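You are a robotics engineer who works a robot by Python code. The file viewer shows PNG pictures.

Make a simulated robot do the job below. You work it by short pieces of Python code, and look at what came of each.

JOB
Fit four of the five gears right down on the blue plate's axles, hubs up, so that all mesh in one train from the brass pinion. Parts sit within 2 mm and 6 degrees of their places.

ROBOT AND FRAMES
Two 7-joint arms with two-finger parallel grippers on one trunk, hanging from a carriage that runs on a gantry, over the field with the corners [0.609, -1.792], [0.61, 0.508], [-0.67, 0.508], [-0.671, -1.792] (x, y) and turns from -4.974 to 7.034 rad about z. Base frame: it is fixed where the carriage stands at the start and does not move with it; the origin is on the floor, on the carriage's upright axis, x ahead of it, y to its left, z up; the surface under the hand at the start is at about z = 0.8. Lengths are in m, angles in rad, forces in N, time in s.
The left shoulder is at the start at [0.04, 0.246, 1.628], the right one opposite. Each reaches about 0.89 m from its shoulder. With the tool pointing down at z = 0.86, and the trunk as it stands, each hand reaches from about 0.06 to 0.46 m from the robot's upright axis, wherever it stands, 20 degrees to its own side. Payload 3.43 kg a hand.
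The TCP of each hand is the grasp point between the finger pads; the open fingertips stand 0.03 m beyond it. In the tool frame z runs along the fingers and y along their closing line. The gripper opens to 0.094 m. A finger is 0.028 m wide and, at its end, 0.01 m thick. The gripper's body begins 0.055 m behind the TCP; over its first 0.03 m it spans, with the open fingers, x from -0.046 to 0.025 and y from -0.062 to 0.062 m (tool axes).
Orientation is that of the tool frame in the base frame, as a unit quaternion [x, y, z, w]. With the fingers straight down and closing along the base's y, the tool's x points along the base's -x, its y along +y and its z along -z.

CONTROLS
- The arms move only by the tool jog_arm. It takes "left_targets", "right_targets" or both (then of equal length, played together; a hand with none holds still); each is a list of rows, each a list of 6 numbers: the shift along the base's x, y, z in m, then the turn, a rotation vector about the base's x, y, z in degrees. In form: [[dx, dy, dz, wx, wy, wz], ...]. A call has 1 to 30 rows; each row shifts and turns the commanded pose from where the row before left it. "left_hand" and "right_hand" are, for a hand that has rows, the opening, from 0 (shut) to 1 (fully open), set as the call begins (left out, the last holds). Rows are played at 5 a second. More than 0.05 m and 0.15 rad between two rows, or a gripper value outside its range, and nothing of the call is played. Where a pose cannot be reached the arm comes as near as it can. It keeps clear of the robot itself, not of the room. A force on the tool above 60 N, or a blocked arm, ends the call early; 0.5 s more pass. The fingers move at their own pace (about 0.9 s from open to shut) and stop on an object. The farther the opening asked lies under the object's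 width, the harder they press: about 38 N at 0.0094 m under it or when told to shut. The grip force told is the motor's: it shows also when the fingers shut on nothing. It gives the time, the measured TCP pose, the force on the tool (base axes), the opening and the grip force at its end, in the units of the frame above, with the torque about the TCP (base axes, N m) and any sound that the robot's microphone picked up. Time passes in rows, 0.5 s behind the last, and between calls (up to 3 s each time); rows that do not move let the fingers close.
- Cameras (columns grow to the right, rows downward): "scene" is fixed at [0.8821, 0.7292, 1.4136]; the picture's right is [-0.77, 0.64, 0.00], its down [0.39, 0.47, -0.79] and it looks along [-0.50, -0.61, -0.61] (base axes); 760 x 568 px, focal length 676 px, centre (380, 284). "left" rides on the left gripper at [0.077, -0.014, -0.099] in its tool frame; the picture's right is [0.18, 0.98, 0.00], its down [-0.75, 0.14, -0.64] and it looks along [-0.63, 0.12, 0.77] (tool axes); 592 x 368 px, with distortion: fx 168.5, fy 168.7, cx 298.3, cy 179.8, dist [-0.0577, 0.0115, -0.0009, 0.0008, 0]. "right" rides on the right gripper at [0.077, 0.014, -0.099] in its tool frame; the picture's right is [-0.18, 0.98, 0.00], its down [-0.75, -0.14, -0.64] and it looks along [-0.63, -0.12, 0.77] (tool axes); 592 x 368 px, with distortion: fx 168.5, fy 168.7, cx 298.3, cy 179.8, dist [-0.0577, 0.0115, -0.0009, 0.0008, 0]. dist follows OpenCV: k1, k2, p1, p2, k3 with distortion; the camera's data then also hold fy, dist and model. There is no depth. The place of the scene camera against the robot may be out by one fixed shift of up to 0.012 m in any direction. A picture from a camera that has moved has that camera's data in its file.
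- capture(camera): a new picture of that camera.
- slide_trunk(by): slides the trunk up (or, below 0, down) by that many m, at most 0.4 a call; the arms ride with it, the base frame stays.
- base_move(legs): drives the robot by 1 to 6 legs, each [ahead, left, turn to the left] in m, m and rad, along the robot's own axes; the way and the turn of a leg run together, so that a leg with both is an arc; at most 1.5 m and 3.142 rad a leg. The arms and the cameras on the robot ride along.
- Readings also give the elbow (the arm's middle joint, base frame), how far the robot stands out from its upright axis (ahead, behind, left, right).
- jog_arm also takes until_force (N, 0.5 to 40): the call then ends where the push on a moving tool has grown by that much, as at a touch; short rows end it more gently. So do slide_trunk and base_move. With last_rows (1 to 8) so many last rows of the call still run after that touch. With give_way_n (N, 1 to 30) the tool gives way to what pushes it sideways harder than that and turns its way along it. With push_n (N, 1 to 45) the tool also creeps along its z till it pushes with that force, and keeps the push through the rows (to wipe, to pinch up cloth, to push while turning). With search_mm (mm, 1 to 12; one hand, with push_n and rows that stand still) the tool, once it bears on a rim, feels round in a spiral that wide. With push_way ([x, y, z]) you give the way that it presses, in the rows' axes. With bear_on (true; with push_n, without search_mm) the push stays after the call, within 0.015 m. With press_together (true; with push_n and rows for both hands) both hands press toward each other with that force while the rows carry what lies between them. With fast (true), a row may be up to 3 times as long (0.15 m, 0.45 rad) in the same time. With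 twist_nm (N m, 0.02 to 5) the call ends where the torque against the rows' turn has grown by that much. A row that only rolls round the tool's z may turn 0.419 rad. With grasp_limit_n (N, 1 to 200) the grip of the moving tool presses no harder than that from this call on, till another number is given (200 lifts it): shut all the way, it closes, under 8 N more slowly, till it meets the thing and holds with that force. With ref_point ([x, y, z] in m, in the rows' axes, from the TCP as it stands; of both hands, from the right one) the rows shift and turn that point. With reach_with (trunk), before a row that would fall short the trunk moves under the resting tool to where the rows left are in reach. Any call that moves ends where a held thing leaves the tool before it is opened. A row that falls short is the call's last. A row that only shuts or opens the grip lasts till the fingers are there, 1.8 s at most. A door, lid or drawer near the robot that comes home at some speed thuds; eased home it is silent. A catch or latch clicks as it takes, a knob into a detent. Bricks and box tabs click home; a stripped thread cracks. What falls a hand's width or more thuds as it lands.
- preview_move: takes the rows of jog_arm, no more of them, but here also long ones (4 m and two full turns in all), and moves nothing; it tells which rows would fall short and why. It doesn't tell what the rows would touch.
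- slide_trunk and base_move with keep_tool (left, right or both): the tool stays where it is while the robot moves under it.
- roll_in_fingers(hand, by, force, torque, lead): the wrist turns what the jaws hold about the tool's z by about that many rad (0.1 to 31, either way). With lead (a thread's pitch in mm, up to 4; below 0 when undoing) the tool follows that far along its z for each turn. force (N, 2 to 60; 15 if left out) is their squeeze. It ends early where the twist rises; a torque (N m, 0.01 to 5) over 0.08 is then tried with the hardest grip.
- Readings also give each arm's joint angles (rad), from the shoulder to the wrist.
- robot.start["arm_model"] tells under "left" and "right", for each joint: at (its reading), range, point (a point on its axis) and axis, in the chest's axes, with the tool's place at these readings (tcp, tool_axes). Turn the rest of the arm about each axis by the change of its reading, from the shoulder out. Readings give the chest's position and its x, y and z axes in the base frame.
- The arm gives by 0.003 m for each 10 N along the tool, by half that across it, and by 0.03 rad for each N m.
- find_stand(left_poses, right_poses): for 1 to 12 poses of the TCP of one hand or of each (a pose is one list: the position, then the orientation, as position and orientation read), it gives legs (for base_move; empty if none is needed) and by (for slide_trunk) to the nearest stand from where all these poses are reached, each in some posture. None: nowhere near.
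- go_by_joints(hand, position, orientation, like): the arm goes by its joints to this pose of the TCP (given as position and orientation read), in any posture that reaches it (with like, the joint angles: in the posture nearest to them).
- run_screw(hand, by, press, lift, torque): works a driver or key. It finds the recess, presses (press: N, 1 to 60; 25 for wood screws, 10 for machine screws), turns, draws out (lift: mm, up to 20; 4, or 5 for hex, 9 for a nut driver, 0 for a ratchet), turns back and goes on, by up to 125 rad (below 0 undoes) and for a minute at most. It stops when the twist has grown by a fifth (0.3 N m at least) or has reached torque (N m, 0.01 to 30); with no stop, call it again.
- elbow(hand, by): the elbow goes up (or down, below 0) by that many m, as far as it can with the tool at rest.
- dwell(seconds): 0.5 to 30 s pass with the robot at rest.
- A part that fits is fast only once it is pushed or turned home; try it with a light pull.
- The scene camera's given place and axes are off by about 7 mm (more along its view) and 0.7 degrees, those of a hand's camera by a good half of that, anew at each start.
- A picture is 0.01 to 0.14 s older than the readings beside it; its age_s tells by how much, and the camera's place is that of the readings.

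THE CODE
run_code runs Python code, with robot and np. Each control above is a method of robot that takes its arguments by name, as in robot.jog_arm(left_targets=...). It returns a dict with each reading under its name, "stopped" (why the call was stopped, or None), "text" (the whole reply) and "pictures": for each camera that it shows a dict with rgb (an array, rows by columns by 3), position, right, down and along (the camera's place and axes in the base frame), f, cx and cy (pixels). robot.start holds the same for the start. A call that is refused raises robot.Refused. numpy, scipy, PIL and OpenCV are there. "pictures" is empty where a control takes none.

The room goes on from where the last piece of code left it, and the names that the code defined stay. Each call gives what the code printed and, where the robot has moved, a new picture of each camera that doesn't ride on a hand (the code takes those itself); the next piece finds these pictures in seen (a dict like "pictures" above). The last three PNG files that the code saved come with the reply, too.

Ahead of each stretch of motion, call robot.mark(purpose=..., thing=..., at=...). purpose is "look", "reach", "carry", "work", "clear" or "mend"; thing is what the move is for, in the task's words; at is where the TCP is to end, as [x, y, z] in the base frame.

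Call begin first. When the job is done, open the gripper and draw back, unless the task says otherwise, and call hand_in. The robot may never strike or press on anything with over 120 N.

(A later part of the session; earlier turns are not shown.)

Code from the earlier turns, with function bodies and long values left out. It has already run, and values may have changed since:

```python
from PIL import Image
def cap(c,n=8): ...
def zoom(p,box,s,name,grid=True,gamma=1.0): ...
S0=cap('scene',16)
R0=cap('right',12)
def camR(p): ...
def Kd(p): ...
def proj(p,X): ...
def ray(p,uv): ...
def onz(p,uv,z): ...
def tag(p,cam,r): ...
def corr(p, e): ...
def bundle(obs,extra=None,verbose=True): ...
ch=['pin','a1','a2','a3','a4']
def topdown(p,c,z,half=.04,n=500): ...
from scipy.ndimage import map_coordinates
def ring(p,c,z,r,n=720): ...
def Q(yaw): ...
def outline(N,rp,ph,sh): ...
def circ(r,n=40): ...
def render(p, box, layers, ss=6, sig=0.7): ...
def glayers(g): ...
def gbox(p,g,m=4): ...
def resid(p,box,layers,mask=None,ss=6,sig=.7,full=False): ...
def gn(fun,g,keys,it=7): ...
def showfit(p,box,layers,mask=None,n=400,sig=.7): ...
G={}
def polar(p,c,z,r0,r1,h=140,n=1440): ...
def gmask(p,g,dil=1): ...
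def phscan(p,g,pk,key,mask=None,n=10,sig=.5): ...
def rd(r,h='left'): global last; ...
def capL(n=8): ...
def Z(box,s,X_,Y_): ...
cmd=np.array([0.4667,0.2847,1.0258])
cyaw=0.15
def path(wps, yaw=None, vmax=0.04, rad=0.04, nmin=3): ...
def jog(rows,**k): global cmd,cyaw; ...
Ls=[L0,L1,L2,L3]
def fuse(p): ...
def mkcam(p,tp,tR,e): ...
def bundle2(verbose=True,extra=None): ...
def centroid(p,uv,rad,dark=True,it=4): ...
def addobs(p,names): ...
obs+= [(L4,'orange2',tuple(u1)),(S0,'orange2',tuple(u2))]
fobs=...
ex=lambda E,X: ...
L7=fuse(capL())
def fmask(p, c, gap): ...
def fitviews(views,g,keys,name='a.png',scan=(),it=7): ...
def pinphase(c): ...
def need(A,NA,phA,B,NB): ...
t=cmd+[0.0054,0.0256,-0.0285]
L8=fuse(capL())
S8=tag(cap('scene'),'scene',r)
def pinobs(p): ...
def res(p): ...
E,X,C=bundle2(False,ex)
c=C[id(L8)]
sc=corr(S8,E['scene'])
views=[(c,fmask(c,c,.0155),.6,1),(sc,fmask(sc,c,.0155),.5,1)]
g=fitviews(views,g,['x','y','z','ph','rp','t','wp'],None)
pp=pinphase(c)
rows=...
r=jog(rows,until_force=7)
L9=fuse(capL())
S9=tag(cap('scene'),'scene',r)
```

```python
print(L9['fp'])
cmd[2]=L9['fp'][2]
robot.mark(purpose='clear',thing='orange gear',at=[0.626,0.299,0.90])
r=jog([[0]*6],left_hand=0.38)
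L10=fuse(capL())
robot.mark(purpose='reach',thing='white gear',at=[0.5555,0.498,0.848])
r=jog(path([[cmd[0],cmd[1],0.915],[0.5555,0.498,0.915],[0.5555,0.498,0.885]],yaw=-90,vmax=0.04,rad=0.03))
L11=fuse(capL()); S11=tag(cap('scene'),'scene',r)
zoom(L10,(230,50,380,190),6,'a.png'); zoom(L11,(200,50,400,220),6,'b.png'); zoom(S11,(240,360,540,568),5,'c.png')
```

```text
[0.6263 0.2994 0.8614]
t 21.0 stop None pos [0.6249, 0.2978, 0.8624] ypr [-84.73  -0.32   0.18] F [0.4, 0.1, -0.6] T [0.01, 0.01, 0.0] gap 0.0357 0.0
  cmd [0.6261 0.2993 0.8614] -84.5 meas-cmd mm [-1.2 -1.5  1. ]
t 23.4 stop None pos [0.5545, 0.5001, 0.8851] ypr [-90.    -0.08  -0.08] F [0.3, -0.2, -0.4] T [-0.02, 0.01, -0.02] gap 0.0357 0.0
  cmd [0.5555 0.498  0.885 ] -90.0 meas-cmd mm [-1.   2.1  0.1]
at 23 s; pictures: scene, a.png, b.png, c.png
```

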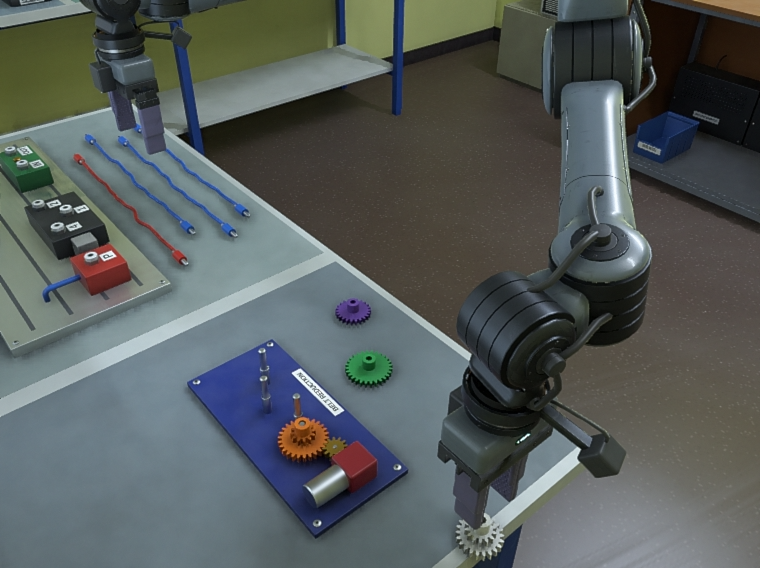

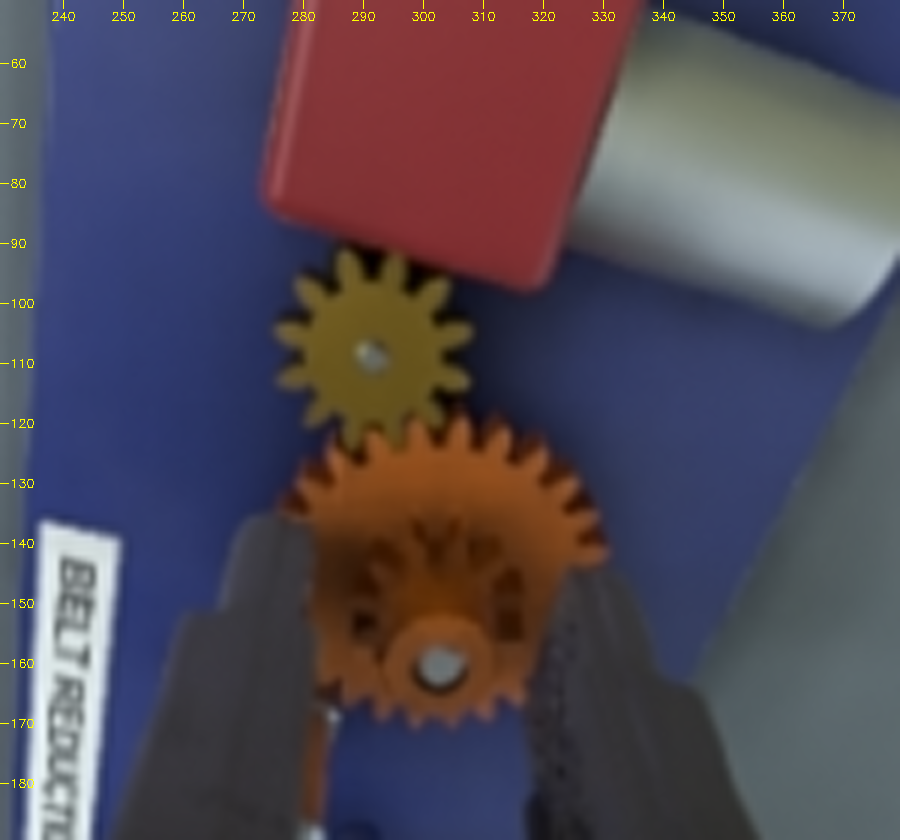

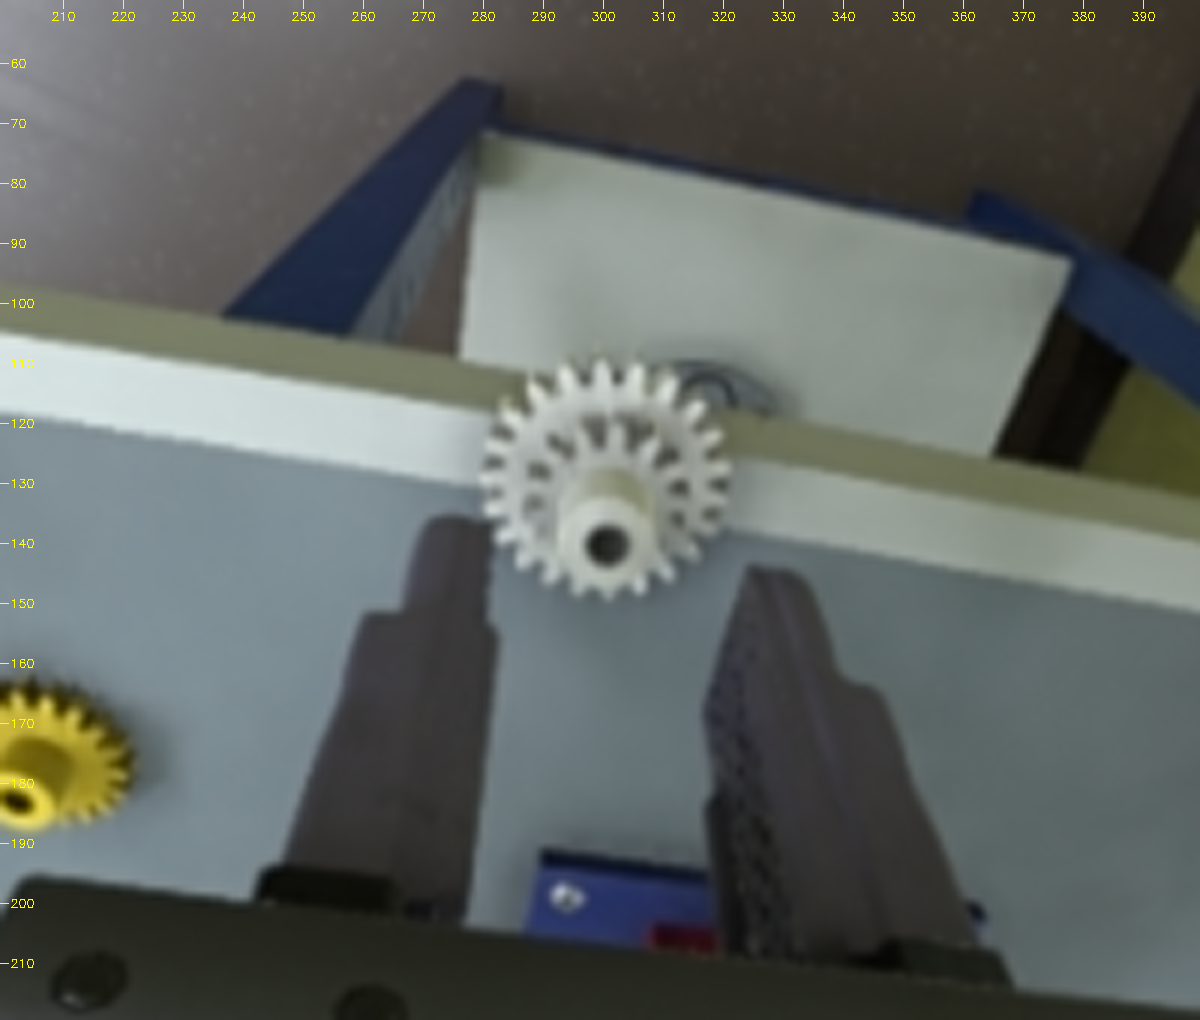

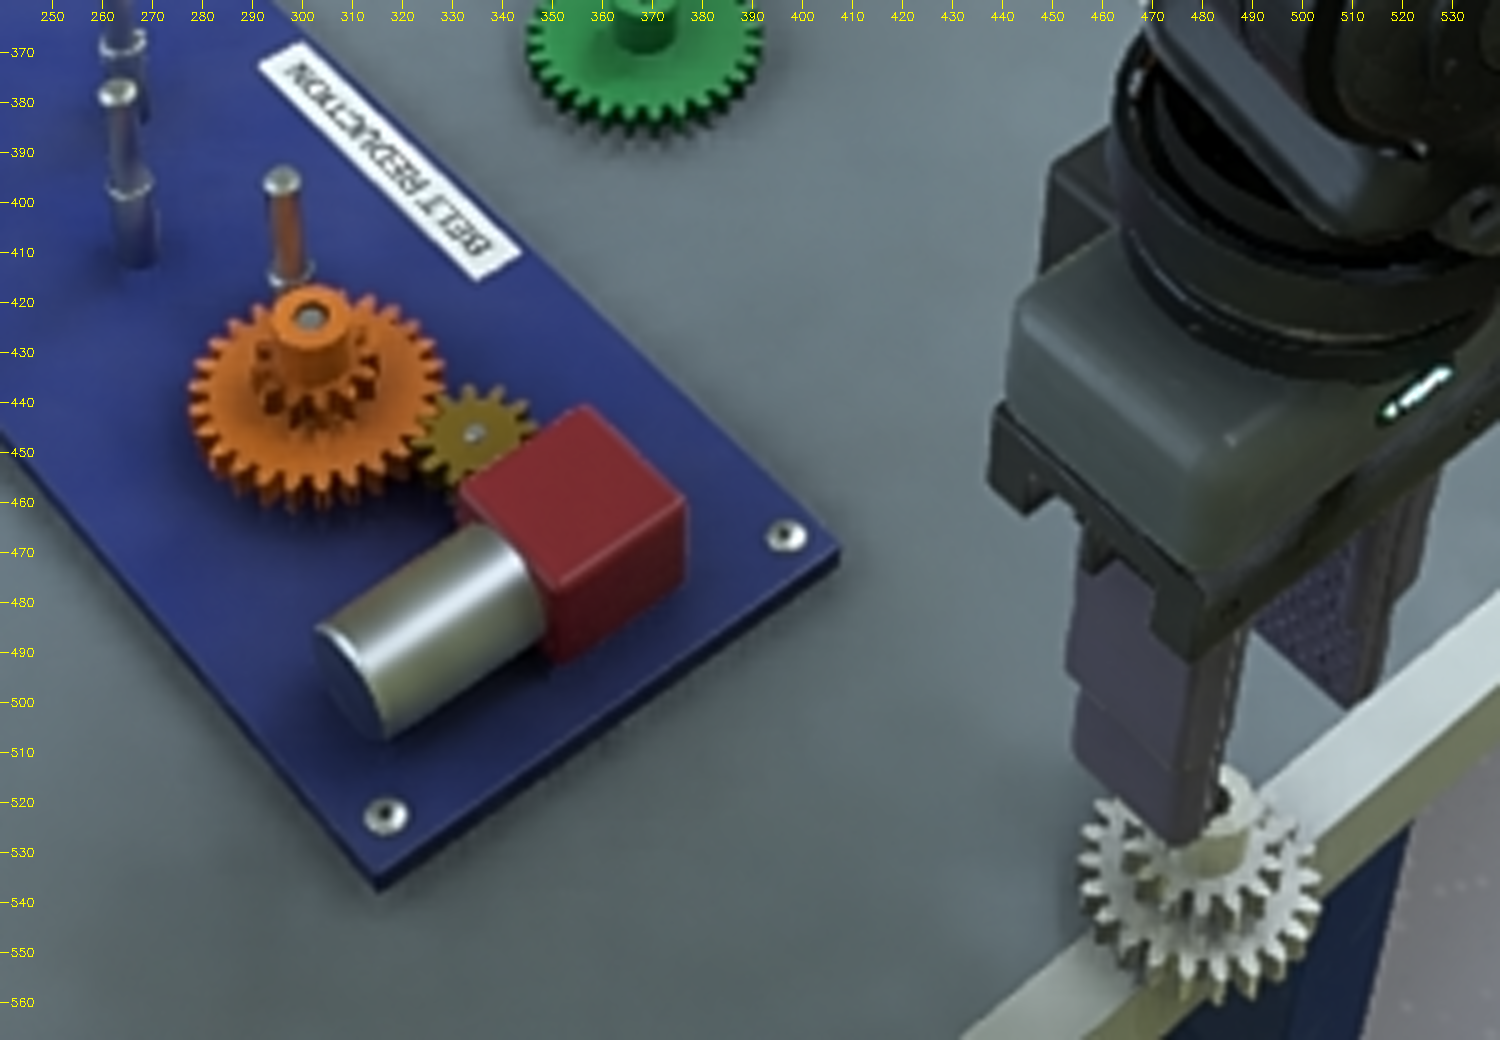

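```python
for p in (L9,L10): addobs(p,['sD','green']); pinobs(p)
obs.append((L9,'a1',Z((230,50),8,571,882))); obs.append((L10,'a1',Z((230,50),6,440,665)))
addobs(L11,['white','sC']); obs.append((L11,'yellow',Z((200,50),6,17,803)))
fobs+=[(S0,L11,(1,-1,.0357),Z((240,360),5,1350,710))]
E,X,C=bundle2(True,ex)
for p in (L8,L9,L10,L11): res(p); print(C[id(p)]['TP'])
c=C[id(L11)]; print('TCP',c['TP'],'cmd',cmd,'white rel',X['white']-c['TP'])
sc=corr(S11,E['scene'])
go={**g,'x':X['a1'][0]*1e3,'y':X['a1'][1]*1e3,'z':843,'t':8}
c10=C[id(L10)]
go=fitviews([(sc,None,.5,0),(c10,fmask(c10,c10,.0357),.6,0)],go,['x','y','z','ph','ph2','rp','t','lv','h'],'a.png')
gw={**G['white'],'x':X['white'][0]*1e3,'y':X['white'][1]*1e3,'z':X['white'][2]*1e3,'t':8,'wp':1.4,'rp':21.8,'rp2':13.9,'h':14,'lv':9.5}
gw=fitviews([(C[id(S0)],None,.5,0),(c,fmask(c,c,.0357),.6,0)],gw,['x','y','z','ph','ph2','rp','lv','h'],'b.png')
print('need white',need(X['a1'],12,go['ph']+16.15,X['a2'],22))
```

```text
sD [386.7926  56.6641] [388.0443  56.1633]
green [162.9233 159.516 ] [165.4456 156.592 ]
pin [288.3164 108.7171] [289.3872 108.1634]
sD [388.9589  55.8938] [390.2644  57.0898]
green [164.1696 158.8826] [167.9923 156.1641]
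pin [290.4126 107.8519] [291.3062 109.0353]
white [300.965  141.7984] [300.8372 140.5017]
sC [294.0421 199.9448] [293.8886 198.7739]
cost 88.74771179023534 300 131 finger [0.0132 0.0298]
scene [ 0.0028 -0.0051  0.0119  0.0062 -0.0072 -0.0043] [0.0021 0.002  0.0014 0.0024 0.0024 0.0022]
left [-0.0024  0.0012 -0.0034 -0.      0.002  -0.0072] [0.0003 0.0006 0.0008 0.0017 0.0015 0.0017]
right [ 0.0027 -0.0057  0.0083  0.0002  0.0032  0.0029] [0.0013 0.002  0.0017 0.0039 0.0031 0.0023]
a1 [0.6264 0.2982 0.8407] [0.0004 0.0005 0.001 ]
a2 [0.6119 0.2678 0.8496] [0.0004 0.0005 0.001 ]
a3 [0.6294 0.23   0.8598] [0.0004 0.0005 0.0009]
a4 [0.6066 0.1904 0.8598] [0.0005 0.0006 0.0009]
green [0.4929 0.2492 0.8184] [0.0004 0.0004 0.0009]
orange [0.5796 0.0565 0.8285] [0.0004 0.0005 0.0009]
orange2 [0.5272 0.0628 0.8285] [0.0004 0.0006 0.0009]
pin [0.6074 0.3311 0.8194] [0.0004 0.0004 0.001 ]
purple [0.4393 0.1486 0.8184] [0.0004 0.0005 0.0009]
sA [0.5664 0.1357 0.8059] [0.0004 0.0004 0.0009]
sB [0.6726 0.1353 0.806 ] [0.0005 0.0005 0.0009]
sC [0.5665 0.3872 0.8057] [0.0004 0.0004 0.0009]
sD [0.6725 0.3868 0.8058] [0.0005 0.0005 0.0009]
white [0.5557 0.4988 0.8285] [0.0006 0.0005 0.0009]
yellow [0.4376 0.4101 0.8185] [0.0005 0.0005 0.0009]
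[[ 0.1  0.   0.1  0.5 -0.5 -0.9]
 [-0.6  0.4 -0.   1.   1.2 -0. ]
 [-0.5 -0.2  0.4  0.2  0.  -1.2]
 [ 0.4  0.4 -0.   0.1 -0.6 -0.8]
 [ 0.1 -0.5 -0.7 -0.2 -0.2 -0.2]
 [ 0.5  0.2 -0.6 -0.3  1.1  0.5]
 [ 0.3  0.4 -0.5  2.2 -1.7  0.4]
 [ 0.4 -0.8  0.3 -0.  -0.2  0.8]
 [-0.5 -0.3  0.8 -0.9  1.6  0.7]
 [-0.9  0.8  0.5 -1.3  3.3  0.2]
 [ 0.7 -0.4  0.  -0.1 -1.2  0.1]]
[('sD', array([0. , 0.1])), ('green', array([0.3, 0.2])), ('pin', array([-0. ,  0.1])), ('sC', array([-0.1, -0.1]))]
[0.6256 0.2977 0.8928]
[('sD', array([-0. ,  0.1])), ('green', array([-0.3,  1.2])), ('pin', array([ 0.1, -0. ])), ('a1', array([-0. , -0.5]))]
[0.6258 0.299  0.8621]
[('sD', array([-0.2,  0.1])), ('green', array([-0.9,  2. ])), ('pin', array([ 0.4, -0.3])), ('a1', array([ 0.1, -0.6]))]
[0.6239 0.299  0.8622]
[('white', array([-0. ,  0.1])), ('sC', array([0. , 0.4])), ('yellow', array([ 0.3, -0.4]))]
[0.5546 0.5    0.8855]
TCP [0.5546 0.5    0.8855] cmd [0.5555 0.498  0.885 ] white rel [ 0.0011 -0.0012 -0.057 ]
rms 12.55 {'x': 626.02, 'y': 297.93, 'z': 841.81, 'ph': 15.18, 'ph2': 31.7, 'rp': 26.23, 't': 2.81, 'lv': 9.66, 'h': 13.91}
rms 19.85 {'x': 555.82, 'y': 498.95, 'z': 828.58, 'ph': 4.32, 'ph2': 16.41, 'rp': 22.31, 'lv': 9.55, 'h': 14.29}
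need white 8.922591973650931
at 23 s; pictures: a.png, b.png
```

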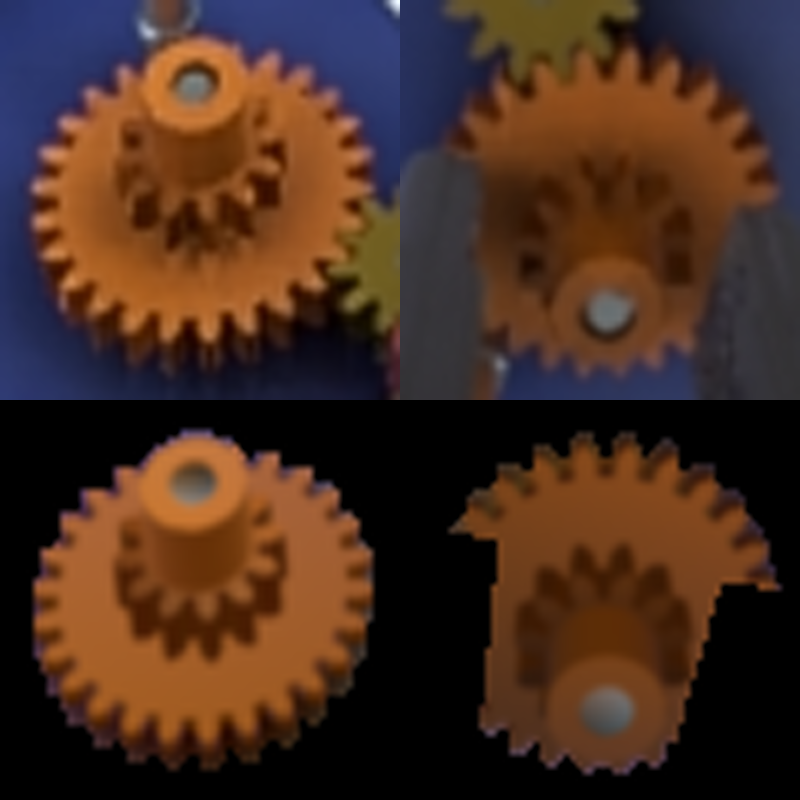

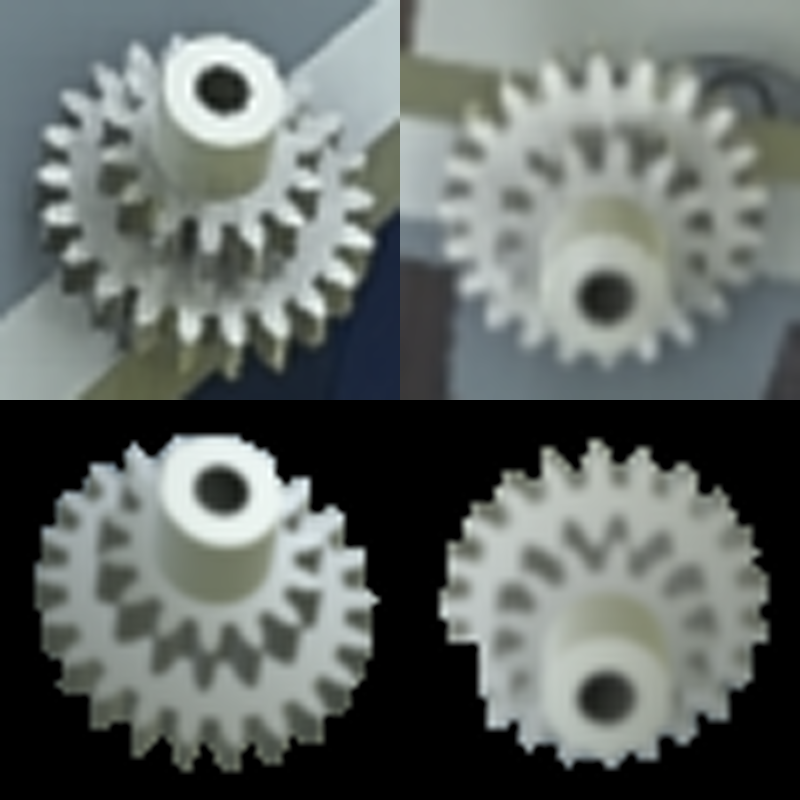

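```python
def hole(c,P0,it=5):
    P0=np.array(P0,float); gimg=c['img'].max(2); t=np.arange(-.0068,.0069,.0002); xx,yy=np.meshgrid(t,t); m=xx**2+yy**2<=.0068**2
    for _ in range(it):
        uv=proj(c,np.c_[P0[0]+xx[m],P0[1]+yy[m],np.full(m.sum(),P0[2])]); v=-map_coordinates(gimg,[uv[:,1],uv[:,0]],order=1,mode='nearest')
        lo,hi=np.percentile(v,[25,95]); w=np.clip((v-lo)/(hi-lo)-.35,0,.35)
        P0[:2]+=[(w*xx[m]).sum()/w.sum(),(w*yy[m]).sum()/w.sum()]
    return P0,proj(c,P0)[0]
for i,o in enumerate(obs):
    if o[1] in('green','yellow','purple','white') and o[0] is not R0:
        obs[i]=(o[0],o[1],tuple(hole(C[id(o[0])],X[o[1]])[1]))
E,X,C=bundle2(False,ex)
for p in (L8,L9,L10,L11): res(p); print(C[id(p)]['TP'])
for a,b in zip(ch,ch[1:]): print(a,b,np.linalg.norm((X[a]-X[b])[:2]),X[b])
c=C[id(L11)]; rel=X['white']-c['TP']; print(rel)
t=cmd+rel+[0,0,0.0178]
robot.mark(purpose='reach',thing='white gear',at=[float(v) for v in X['white']+[0,0,.018]])
r=jog(path([t+[0,0,.02],t],vmax=0.015,rad=.01))
L12=fuse(capL()); S12=tag(cap('scene'),'scene',r)
zoom(L12,(240,80,370,190),8,'a.png'); zoom(S12,(435,478,525,568),9,'b.png')
```

```text
[('sD', array([0. , 0.1])), ('green', array([0.1, 0.1])), ('pin', array([0.1, 0.1])), ('sC', array([-0.2, -0.1]))]
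[0.6255 0.2978 0.8928]
[('sD', array([0., 0.])), ('green', array([-0., -0.])), ('pin', array([-0.1,  0.2])), ('a1', array([-0.1, -0.2]))]
[0.6259 0.2991 0.8613]
[('sD', array([-0.1,  0. ])), ('green', array([-0.2, -0.1])), ('pin', array([ 0.2, -0. ])), ('a1', array([ 0. , -0.2]))]
[0.624  0.2991 0.8611]
[('white', array([0.1, 0. ])), ('sC', array([0. , 0.3])), ('yellow', array([0.2, 0. ]))]
[0.5546 0.4998 0.886 ]
pin a1 0.03797202093364861 [0.6262 0.2985 0.8406]
a1 a2 0.03381596992631647 [0.6118 0.2679 0.8498]
a2 a3 0.041677887621400636 [0.6293 0.2301 0.8599]
a3 a4 0.04576628333017737 [0.6065 0.1904 0.8599]
[ 0.001  -0.001  -0.0568]
t 24.7 stop None pos [0.555, 0.4972, 0.8459] ypr [-89.84  -0.08  -0.08] F [-0.4, -0.7, 0.6] T [0.02, -0.03, -0.02] gap 0.0357 0.0
  cmd [0.5565 0.497  0.846 ] -90.0 meas-cmd mm [-1.5  0.2 -0.1]
at 25 s; pictures: scene, a.png, b.png
```

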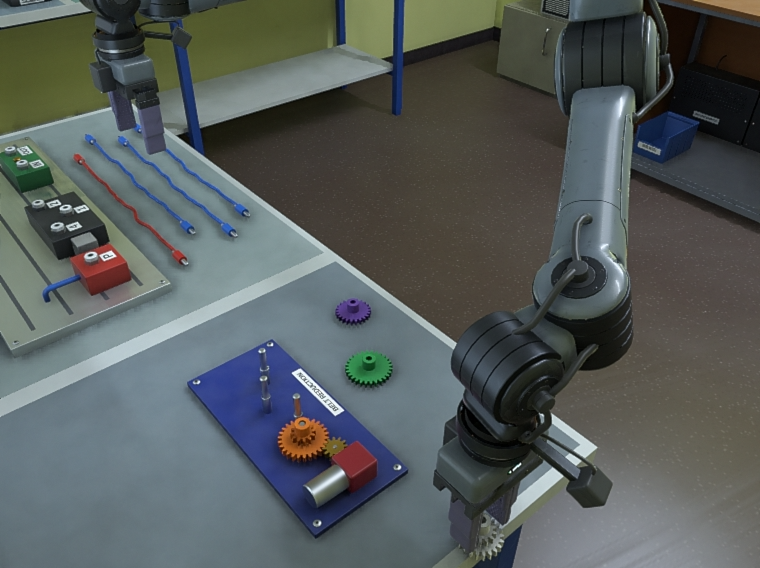

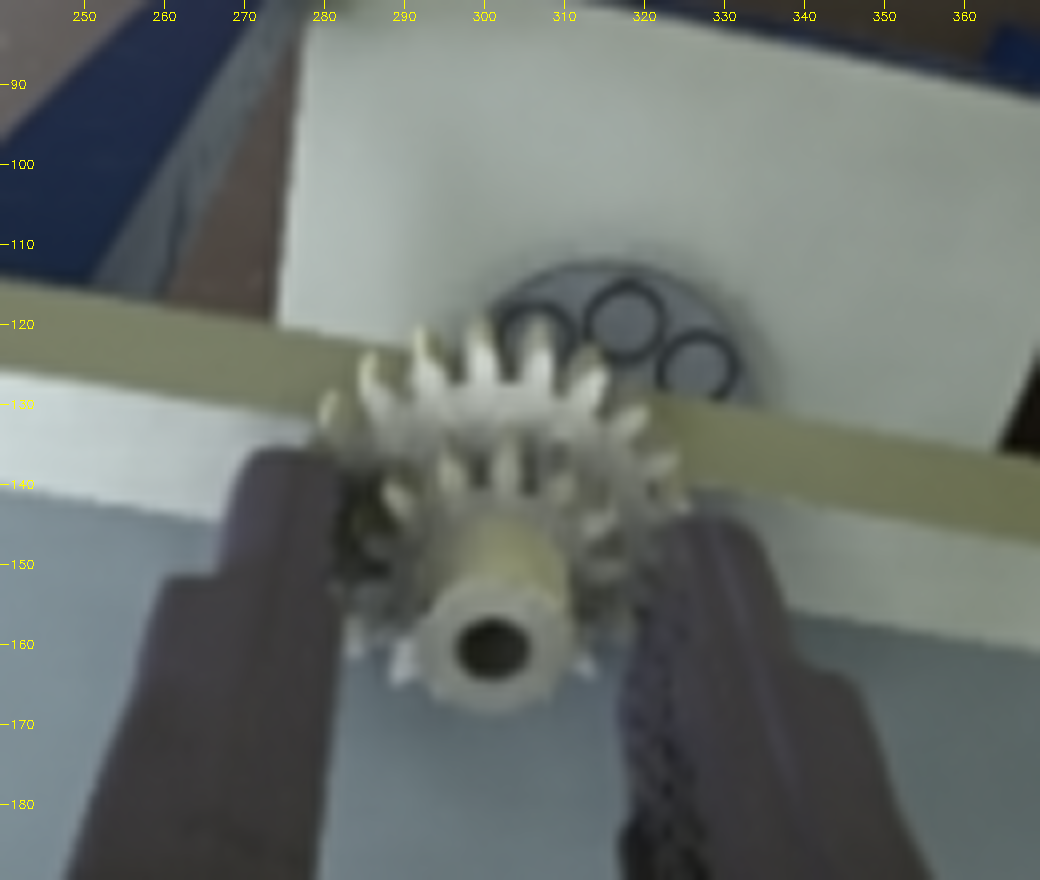

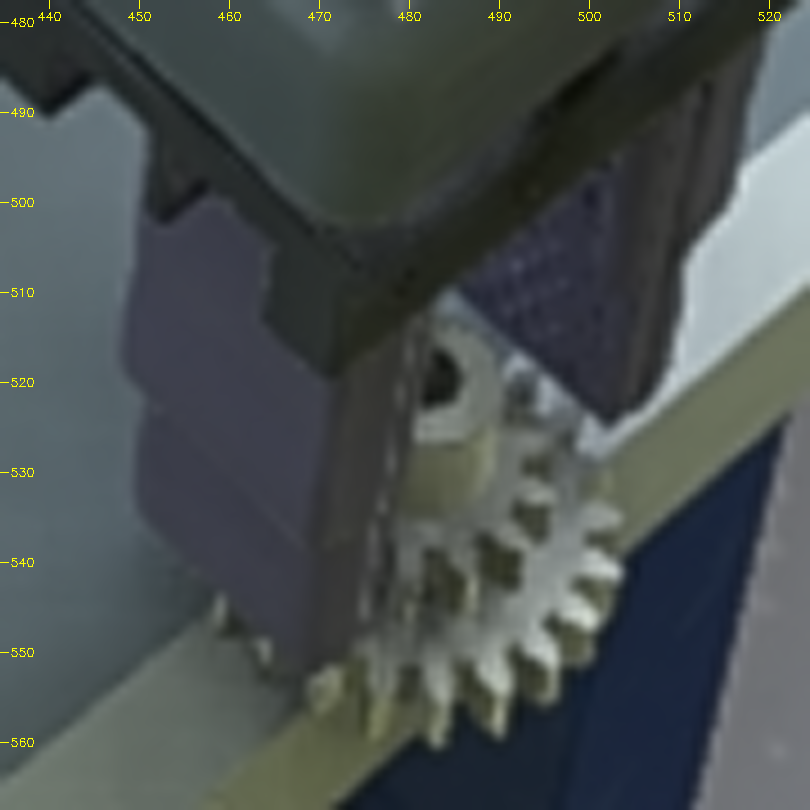

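```python
r=jog([[0]*6],left_hand=0.0)
L13=fuse(capL(4))
assert 0.013<r['left_finger_gap']<0.018
robot.mark(purpose='carry',thing='white gear',at=[0.612,0.268,0.870])
t=np.array([0.6128,0.268,0.905])
r=jog(path([[cmd[0],cmd[1],0.885],[0.572,0.43,0.925],t+[0,0,0.02],t],yaw=-85.7,vmax=0.035,rad=0.03))
L14=fuse(capL()); S14=tag(cap('scene'),'scene',r)
zoom(L14,(210,0,400,190),6,'b.png'); zoom(S14,(240,320,370,470),8,'c.png')
```

```text
t 25.2 stop None pos [0.555, 0.4972, 0.846] ypr [-89.84  -0.08  -0.08] F [0.2, 0.1, 0.4] T [-0.03, 0.0, 0.01] gap 0.0298 38.0
  cmd [0.5565 0.497  0.846 ] -90.0 meas-cmd mm [-1.5  0.2  0. ]
Traceback (most recent call last):
  File "code27", line 4, in <module>
    assert 0.013<r['left_finger_gap']<0.018
           ^^^^^^^^^^^^^^^^^^^^^^^^^^^^^^^^
AssertionError
at 25 s; pictures: scene
```

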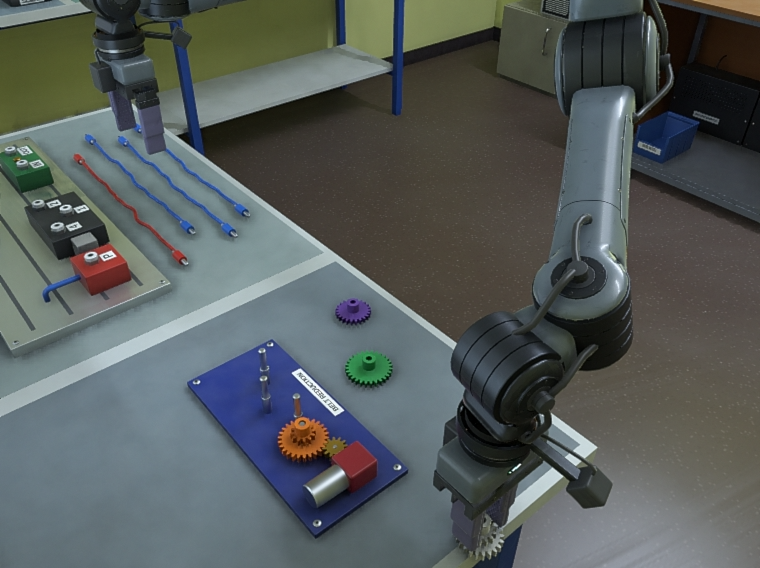

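```python
robot.mark(purpose='mend',thing='white gear',at=[0.5556,0.4988,0.8495])
r=jog([[0]*6]*3+[[0,0,0.00125,0,0,0]]*2,left_hand=0.38)
L13b=fuse(capL(4))
Image.fromarray(np.hstack([zoom(L13,(260,100,350,190),8,None),zoom(L13b,(260,100,350,190),8,None)])).save('a.png')
```

```text
t 26.9 stop None pos [0.555, 0.4968, 0.8471] ypr [-90.    -0.08  -0.08] F [-0.4, 0.9, 0.5] T [0.0, 0.0, -0.04] gap 0.0358 0.1
  cmd [0.5565 0.497  0.8485] -90.0 meas-cmd mm [-1.5 -0.2 -1.4]
at 27 s; pictures: scene, a.png
```

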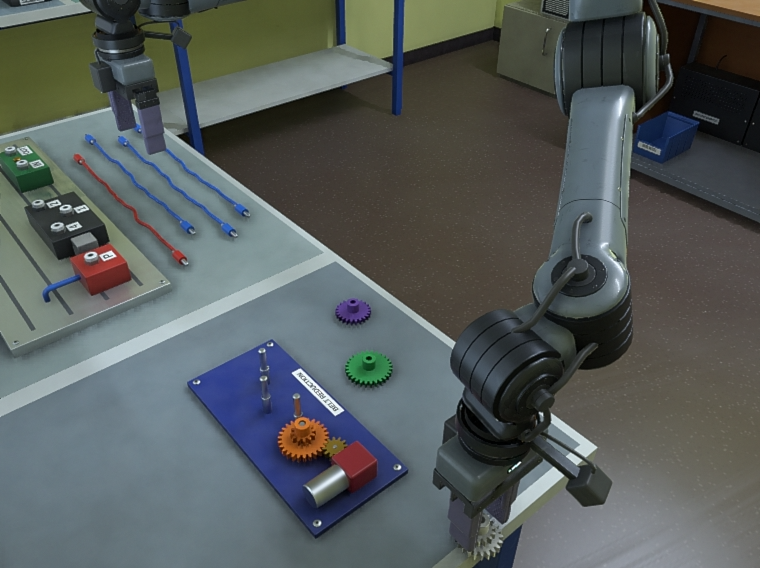

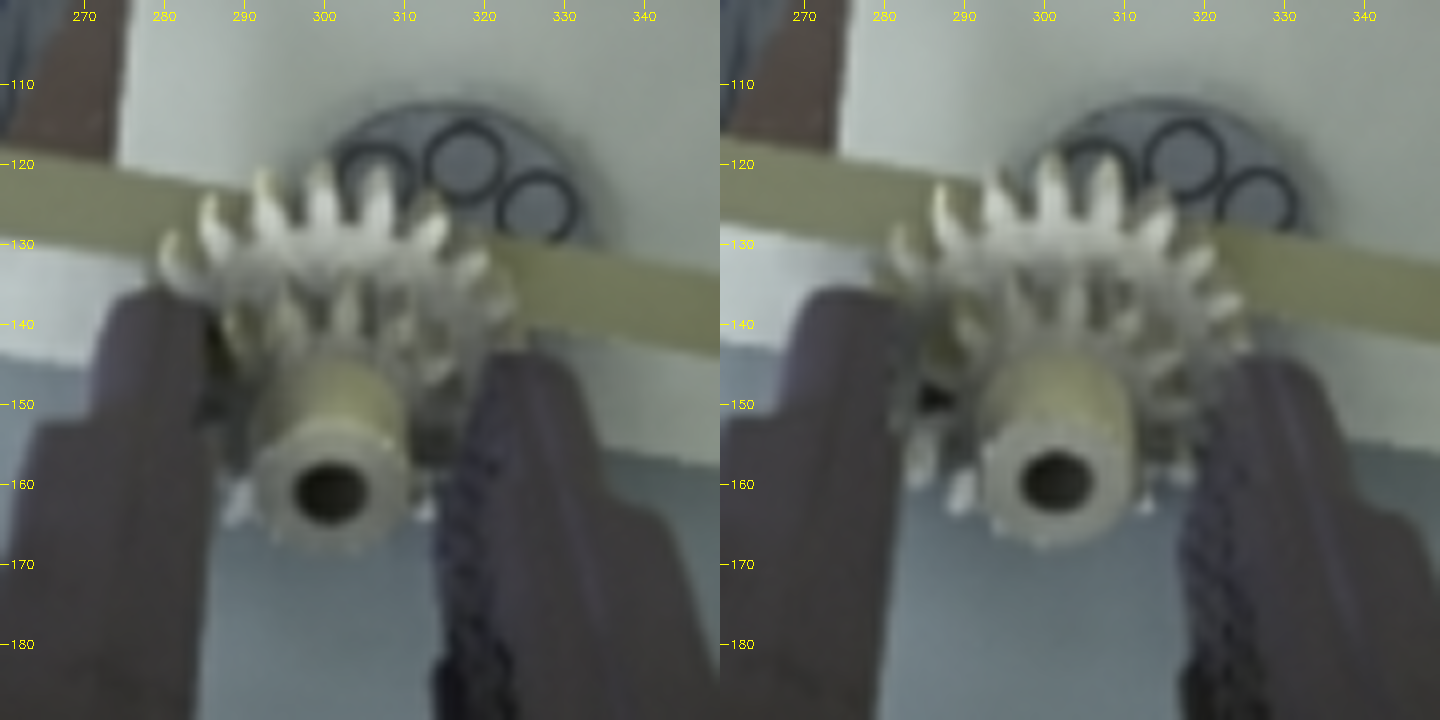

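```python
r=jog([[0,0,0.0007,0,0,0],[0]*6],left_hand=0.0)
L13=fuse(capL(4))
assert 0.013<r['left_finger_gap']<0.018
robot.mark(purpose='carry',thing='white gear',at=[0.612,0.268,0.871])
t=np.array([0.6128,0.268,0.906])
r=jog(path([[cmd[0],cmd[1],0.885],[0.572,0.43,0.925],t+[0,0,0.02],t],yaw=-85.7,vmax=0.035,rad=0.03))
L14=fuse(capL()); S14=tag(cap('scene'),'scene',r)
zoom(L14,(210,0,400,190),6,'b.png'); zoom(S14,(240,320,370,470),8,'c.png')
```

```text
t 28.1 stop None pos [0.5549, 0.4965, 0.8491] ypr [-90.    -0.08  -0.08] F [1.0, 0.1, 0.3] T [-0.01, 0.0, 0.02] gap 0.0147 38.2
  cmd [0.5565 0.497  0.8492] -90.0 meas-cmd mm [-1.6 -0.5 -0.1]
t 31.2 stop None pos [0.6122, 0.2677, 0.9066] ypr [-85.79   0.15  -0.33] F [-0.1, 0.3, 0.4] T [-0.03, 0.0, 0.02] gap 0.0147 37.6
  cmd [0.6128 0.268  0.906 ] -85.7 meas-cmd mm [-0.6 -0.3  0.6]
at 31 s; pictures: scene, b.png, c.png
```

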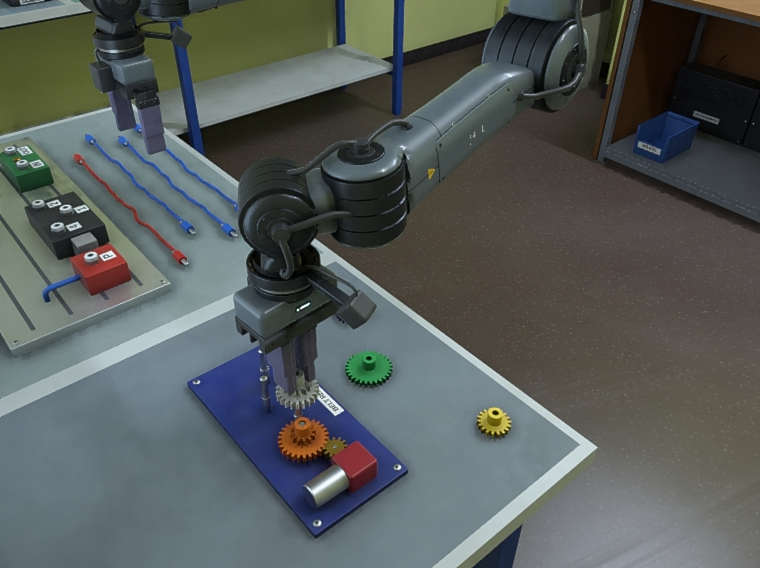

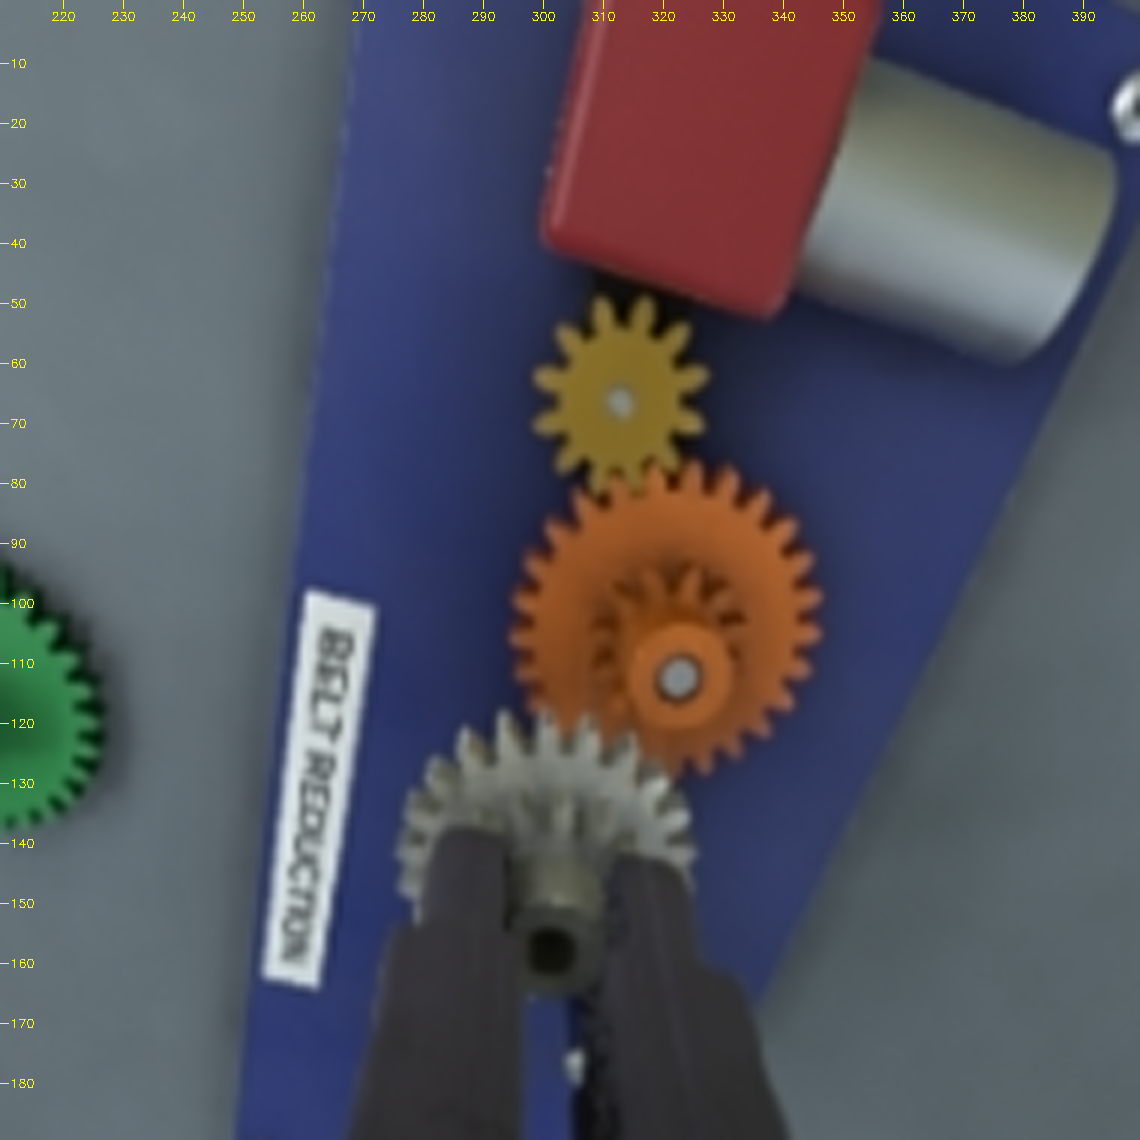

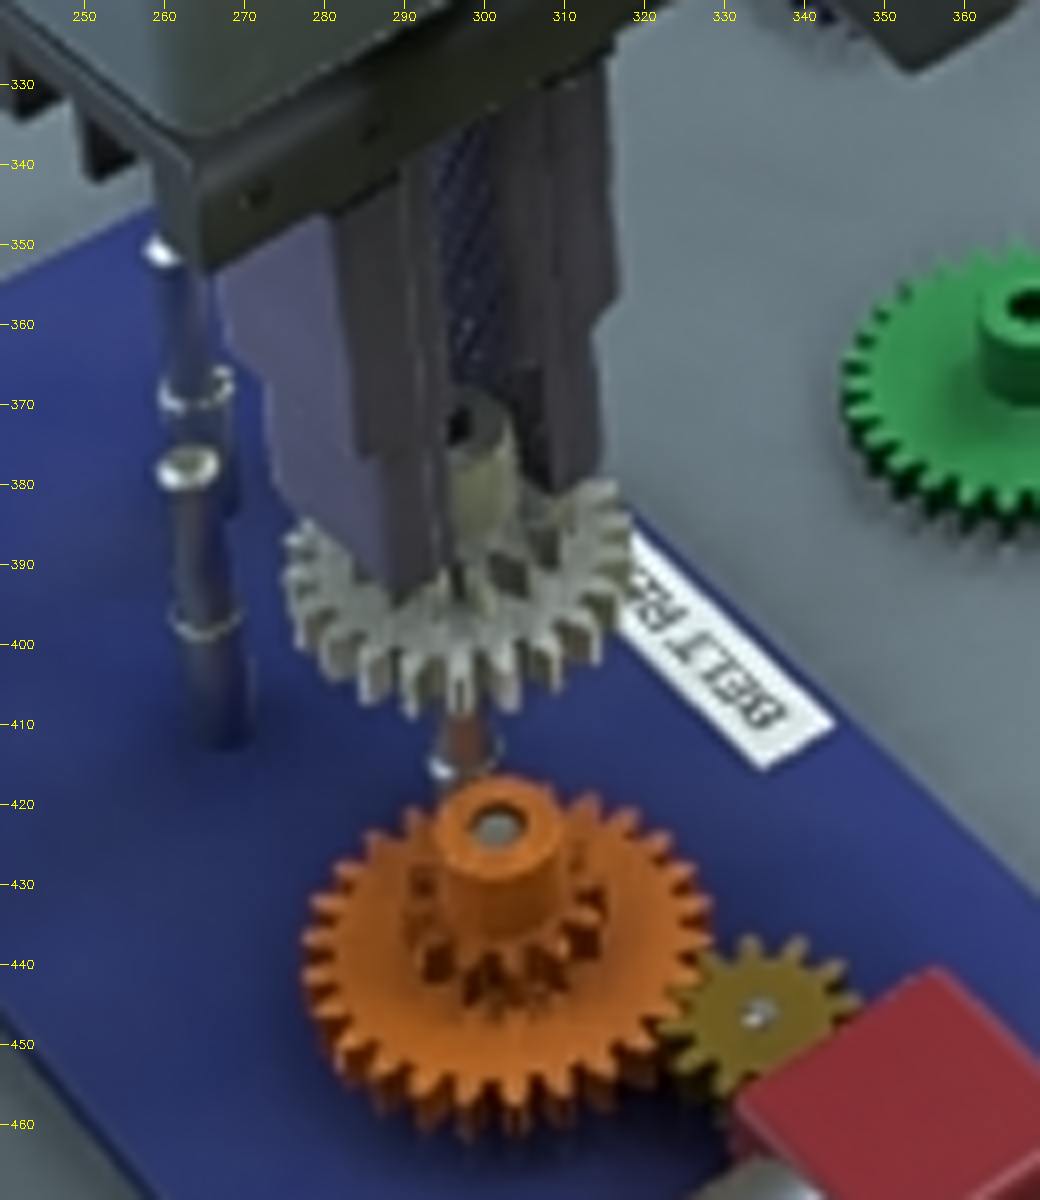

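```python
def holeobs(p,names):
    c=mkcam(p,p['fp'],p['fR'],E['left'])
    for n in names: obs.append((p,n,tuple(hole(c,X[n])[1])))
addobs(L14,['sD','sA']); pinobs(L14); holeobs(L14,['green','purple']); obs.append((L14,'a1',Z((210,0),6,679,678)))
E,X,C=bundle2(False,ex); c=C[id(L14)]; print('TCP',c['TP'],'cmd',cmd); res(L14)
sc=corr(S14,E['scene'])
gh={**gw,'x':c['TP'][0]*1e3,'y':c['TP'][1]*1e3+.5,'z':c['TP'][2]*1e3-19.5,'ph':8.7,'ph2':20.4,'tx':0,'ty':0,'h':14,'rp':22}
views=[(c,fmask(c,c,.0147),.6,1),(sc,fmask(sc,c,.0147),.5,1)]
gh=fitviews(views,gh,['x','y','z','ph','rp','t','wp'])
fitviews(views,gh,['x','y','z','ph','rp','t','wp','tx','ty'],None)
print('gear-TCP',np.array([gh['x'],gh['y'],gh['z']])-c['TP']*1e3,'a2-gear',X['a2']*1e3-[gh['x'],gh['y'],gh['z']-31.5])
print('hole on z',onz(c,Z((210,0),6,549,949),gh['z']/1e3))
go=fitviews([(sc,None,.5,0),(c,~gmask(c,gh,2),.6,0)],{**go,'t':8},['x','y','z','ph','ph2','rp','wp'],'b.png')
print('need white',need(X['a1'],12,go['ph']+16.15,X['a2'],22),'have',gh['ph'])
```

```text
sD [399.4037  16.4429] [399.1921  17.3414]
sA [253.5058 191.9807] [253.2721 193.099 ]
pin [312.6143  65.549 ] [312.9174  66.583 ]
TCP [0.6113 0.2691 0.906 ] cmd [0.6128 0.268  0.906 ]
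[('sD', array([0.1, 0.1])), ('sA', array([ 0.3, -0.5])), ('pin', array([-0.2, -0.1])), ('green', array([-0.1, -0. ])), ('purple', array([-0.1,  0.1])), ('a1', array([-0.1, -0. ]))]
rms 16.78 {'x': 611.24, 'y': 269.8, 'z': 886.93, 'ph': 6.21, 'rp': 22.42, 't': 7.93, 'wp': 1.31}
rms 17.53 {'x': 611.21, 'y': 270.32, 'z': 887.19, 'ph': 6.45, 'rp': 22.48, 't': 8.63, 'wp': 1.27, 'tx': -1.56, 'ty': -0.13}
gear-TCP [ -0.089    0.743  -19.0345] a2-gear [ 0.5152 -1.958  -5.5566]
hole on z [[0.6109 0.2712 0.8869]]
rms 11.16 {'x': 626.1, 'y': 298.68, 'z': 842.96, 'ph': 15.44, 'ph2': 31.78, 'rp': 26.1, 'wp': 1.87}
need white 9.033922128470088 have 6.207577802971949
at 31 s; pictures: a.png, b.png
```

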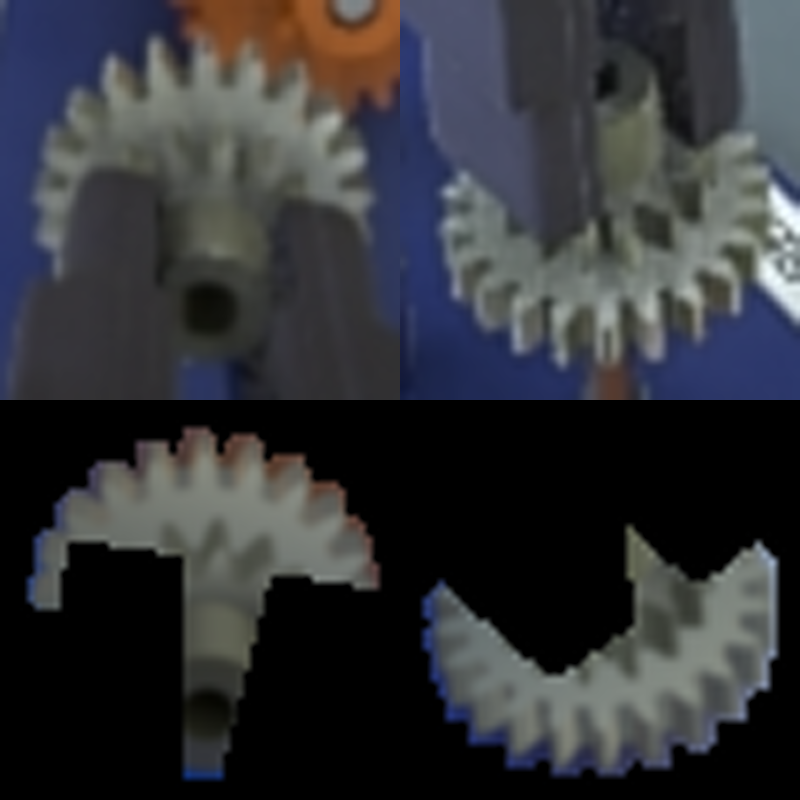

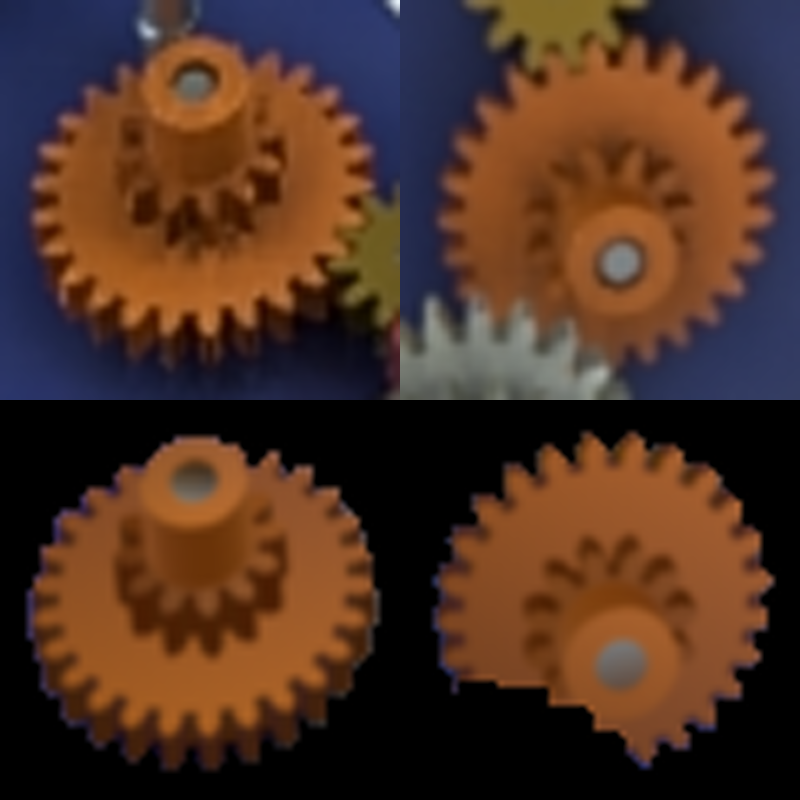

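```python
gh['ph2']=gh['ph']+11.69
for z in (-18.5,-19.5,-20.5):
    print(z,'hole',(hole(c,c['TP']+[0,.001,z/1e3])[0]-c['TP'])*1e3)
    g_=fitviews(views[:1],{**gh,'z':c['TP'][2]*1e3+z},['x','y','ph','rp','wp'],None)
    g_=fitviews(views[1:],{**gh,'z':c['TP'][2]*1e3+z},['x','y','ph','rp','wp'],None)
gh=fitviews(views,gh,['x','y','z','ph','rp','t','wp'])
c12=mkcam(L12,c['TP'],c['TR'],E['left']); c13=mkcam(L13,c['TP'],c['TR'],E['left']); c9=mkcam(L8,c['TP'],c['TR'],E['left'])
for cc,z in((c12,-17),(c13,-20),(c,-20),(c9,-17.5)):
    h_=hole(cc,c['TP']+[0,.001,z/1e3]); print((h_[0]-c['TP'])*1e3,h_[1])
Image.fromarray(np.hstack([zoom(L13,(265,105,340,180),9,None,gamma=.7),zoom(L14,(265,105,340,180),9,None,gamma=.7)])).save('b.png')
```

```text
-18.5 hole [ -0.0919   2.0838 -18.5   ]
rms 12.08 {'x': 610.88, 'y': 270.77, 'ph': 5.68, 'rp': 22.21, 'wp': 1.65}
rms 21.9 {'x': 611.35, 'y': 270.03, 'ph': 5.86, 'rp': 22.3, 'wp': 1.26}
-19.5 hole [  0.0915   1.4678 -19.5   ]
rms 12.25 {'x': 611.11, 'y': 270.16, 'ph': 5.79, 'rp': 22.48, 'wp': 1.58}
rms 22.24 {'x': 610.88, 'y': 269.27, 'ph': 5.75, 'rp': 22.29, 'wp': 1.18}
-20.5 hole [  0.2751   0.851  -20.5   ]
rms 12.44 {'x': 611.11, 'y': 269.68, 'ph': 5.55, 'rp': 22.58, 'wp': 1.63}
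rms 22.26 {'x': 610.4, 'y': 268.4, 'ph': 5.66, 'rp': 22.54, 'wp': 1.27}
rms 17.59 {'x': 611.13, 'y': 270.02, 'z': 887.18, 'ph': 5.68, 'rp': 22.37, 't': 8.11, 'wp': 1.28}
[  0.1029   0.4069 -17.    ] [301.0771 160.7836]
[  0.5533   0.6317 -20.    ] [301.5986 158.7303]
[  0.1832   1.1595 -20.    ] [301.3423 158.1342]
[  0.0743  -0.0832 -17.5   ] [300.8855 160.9171]
at 31 s; pictures: a.png, b.png
```

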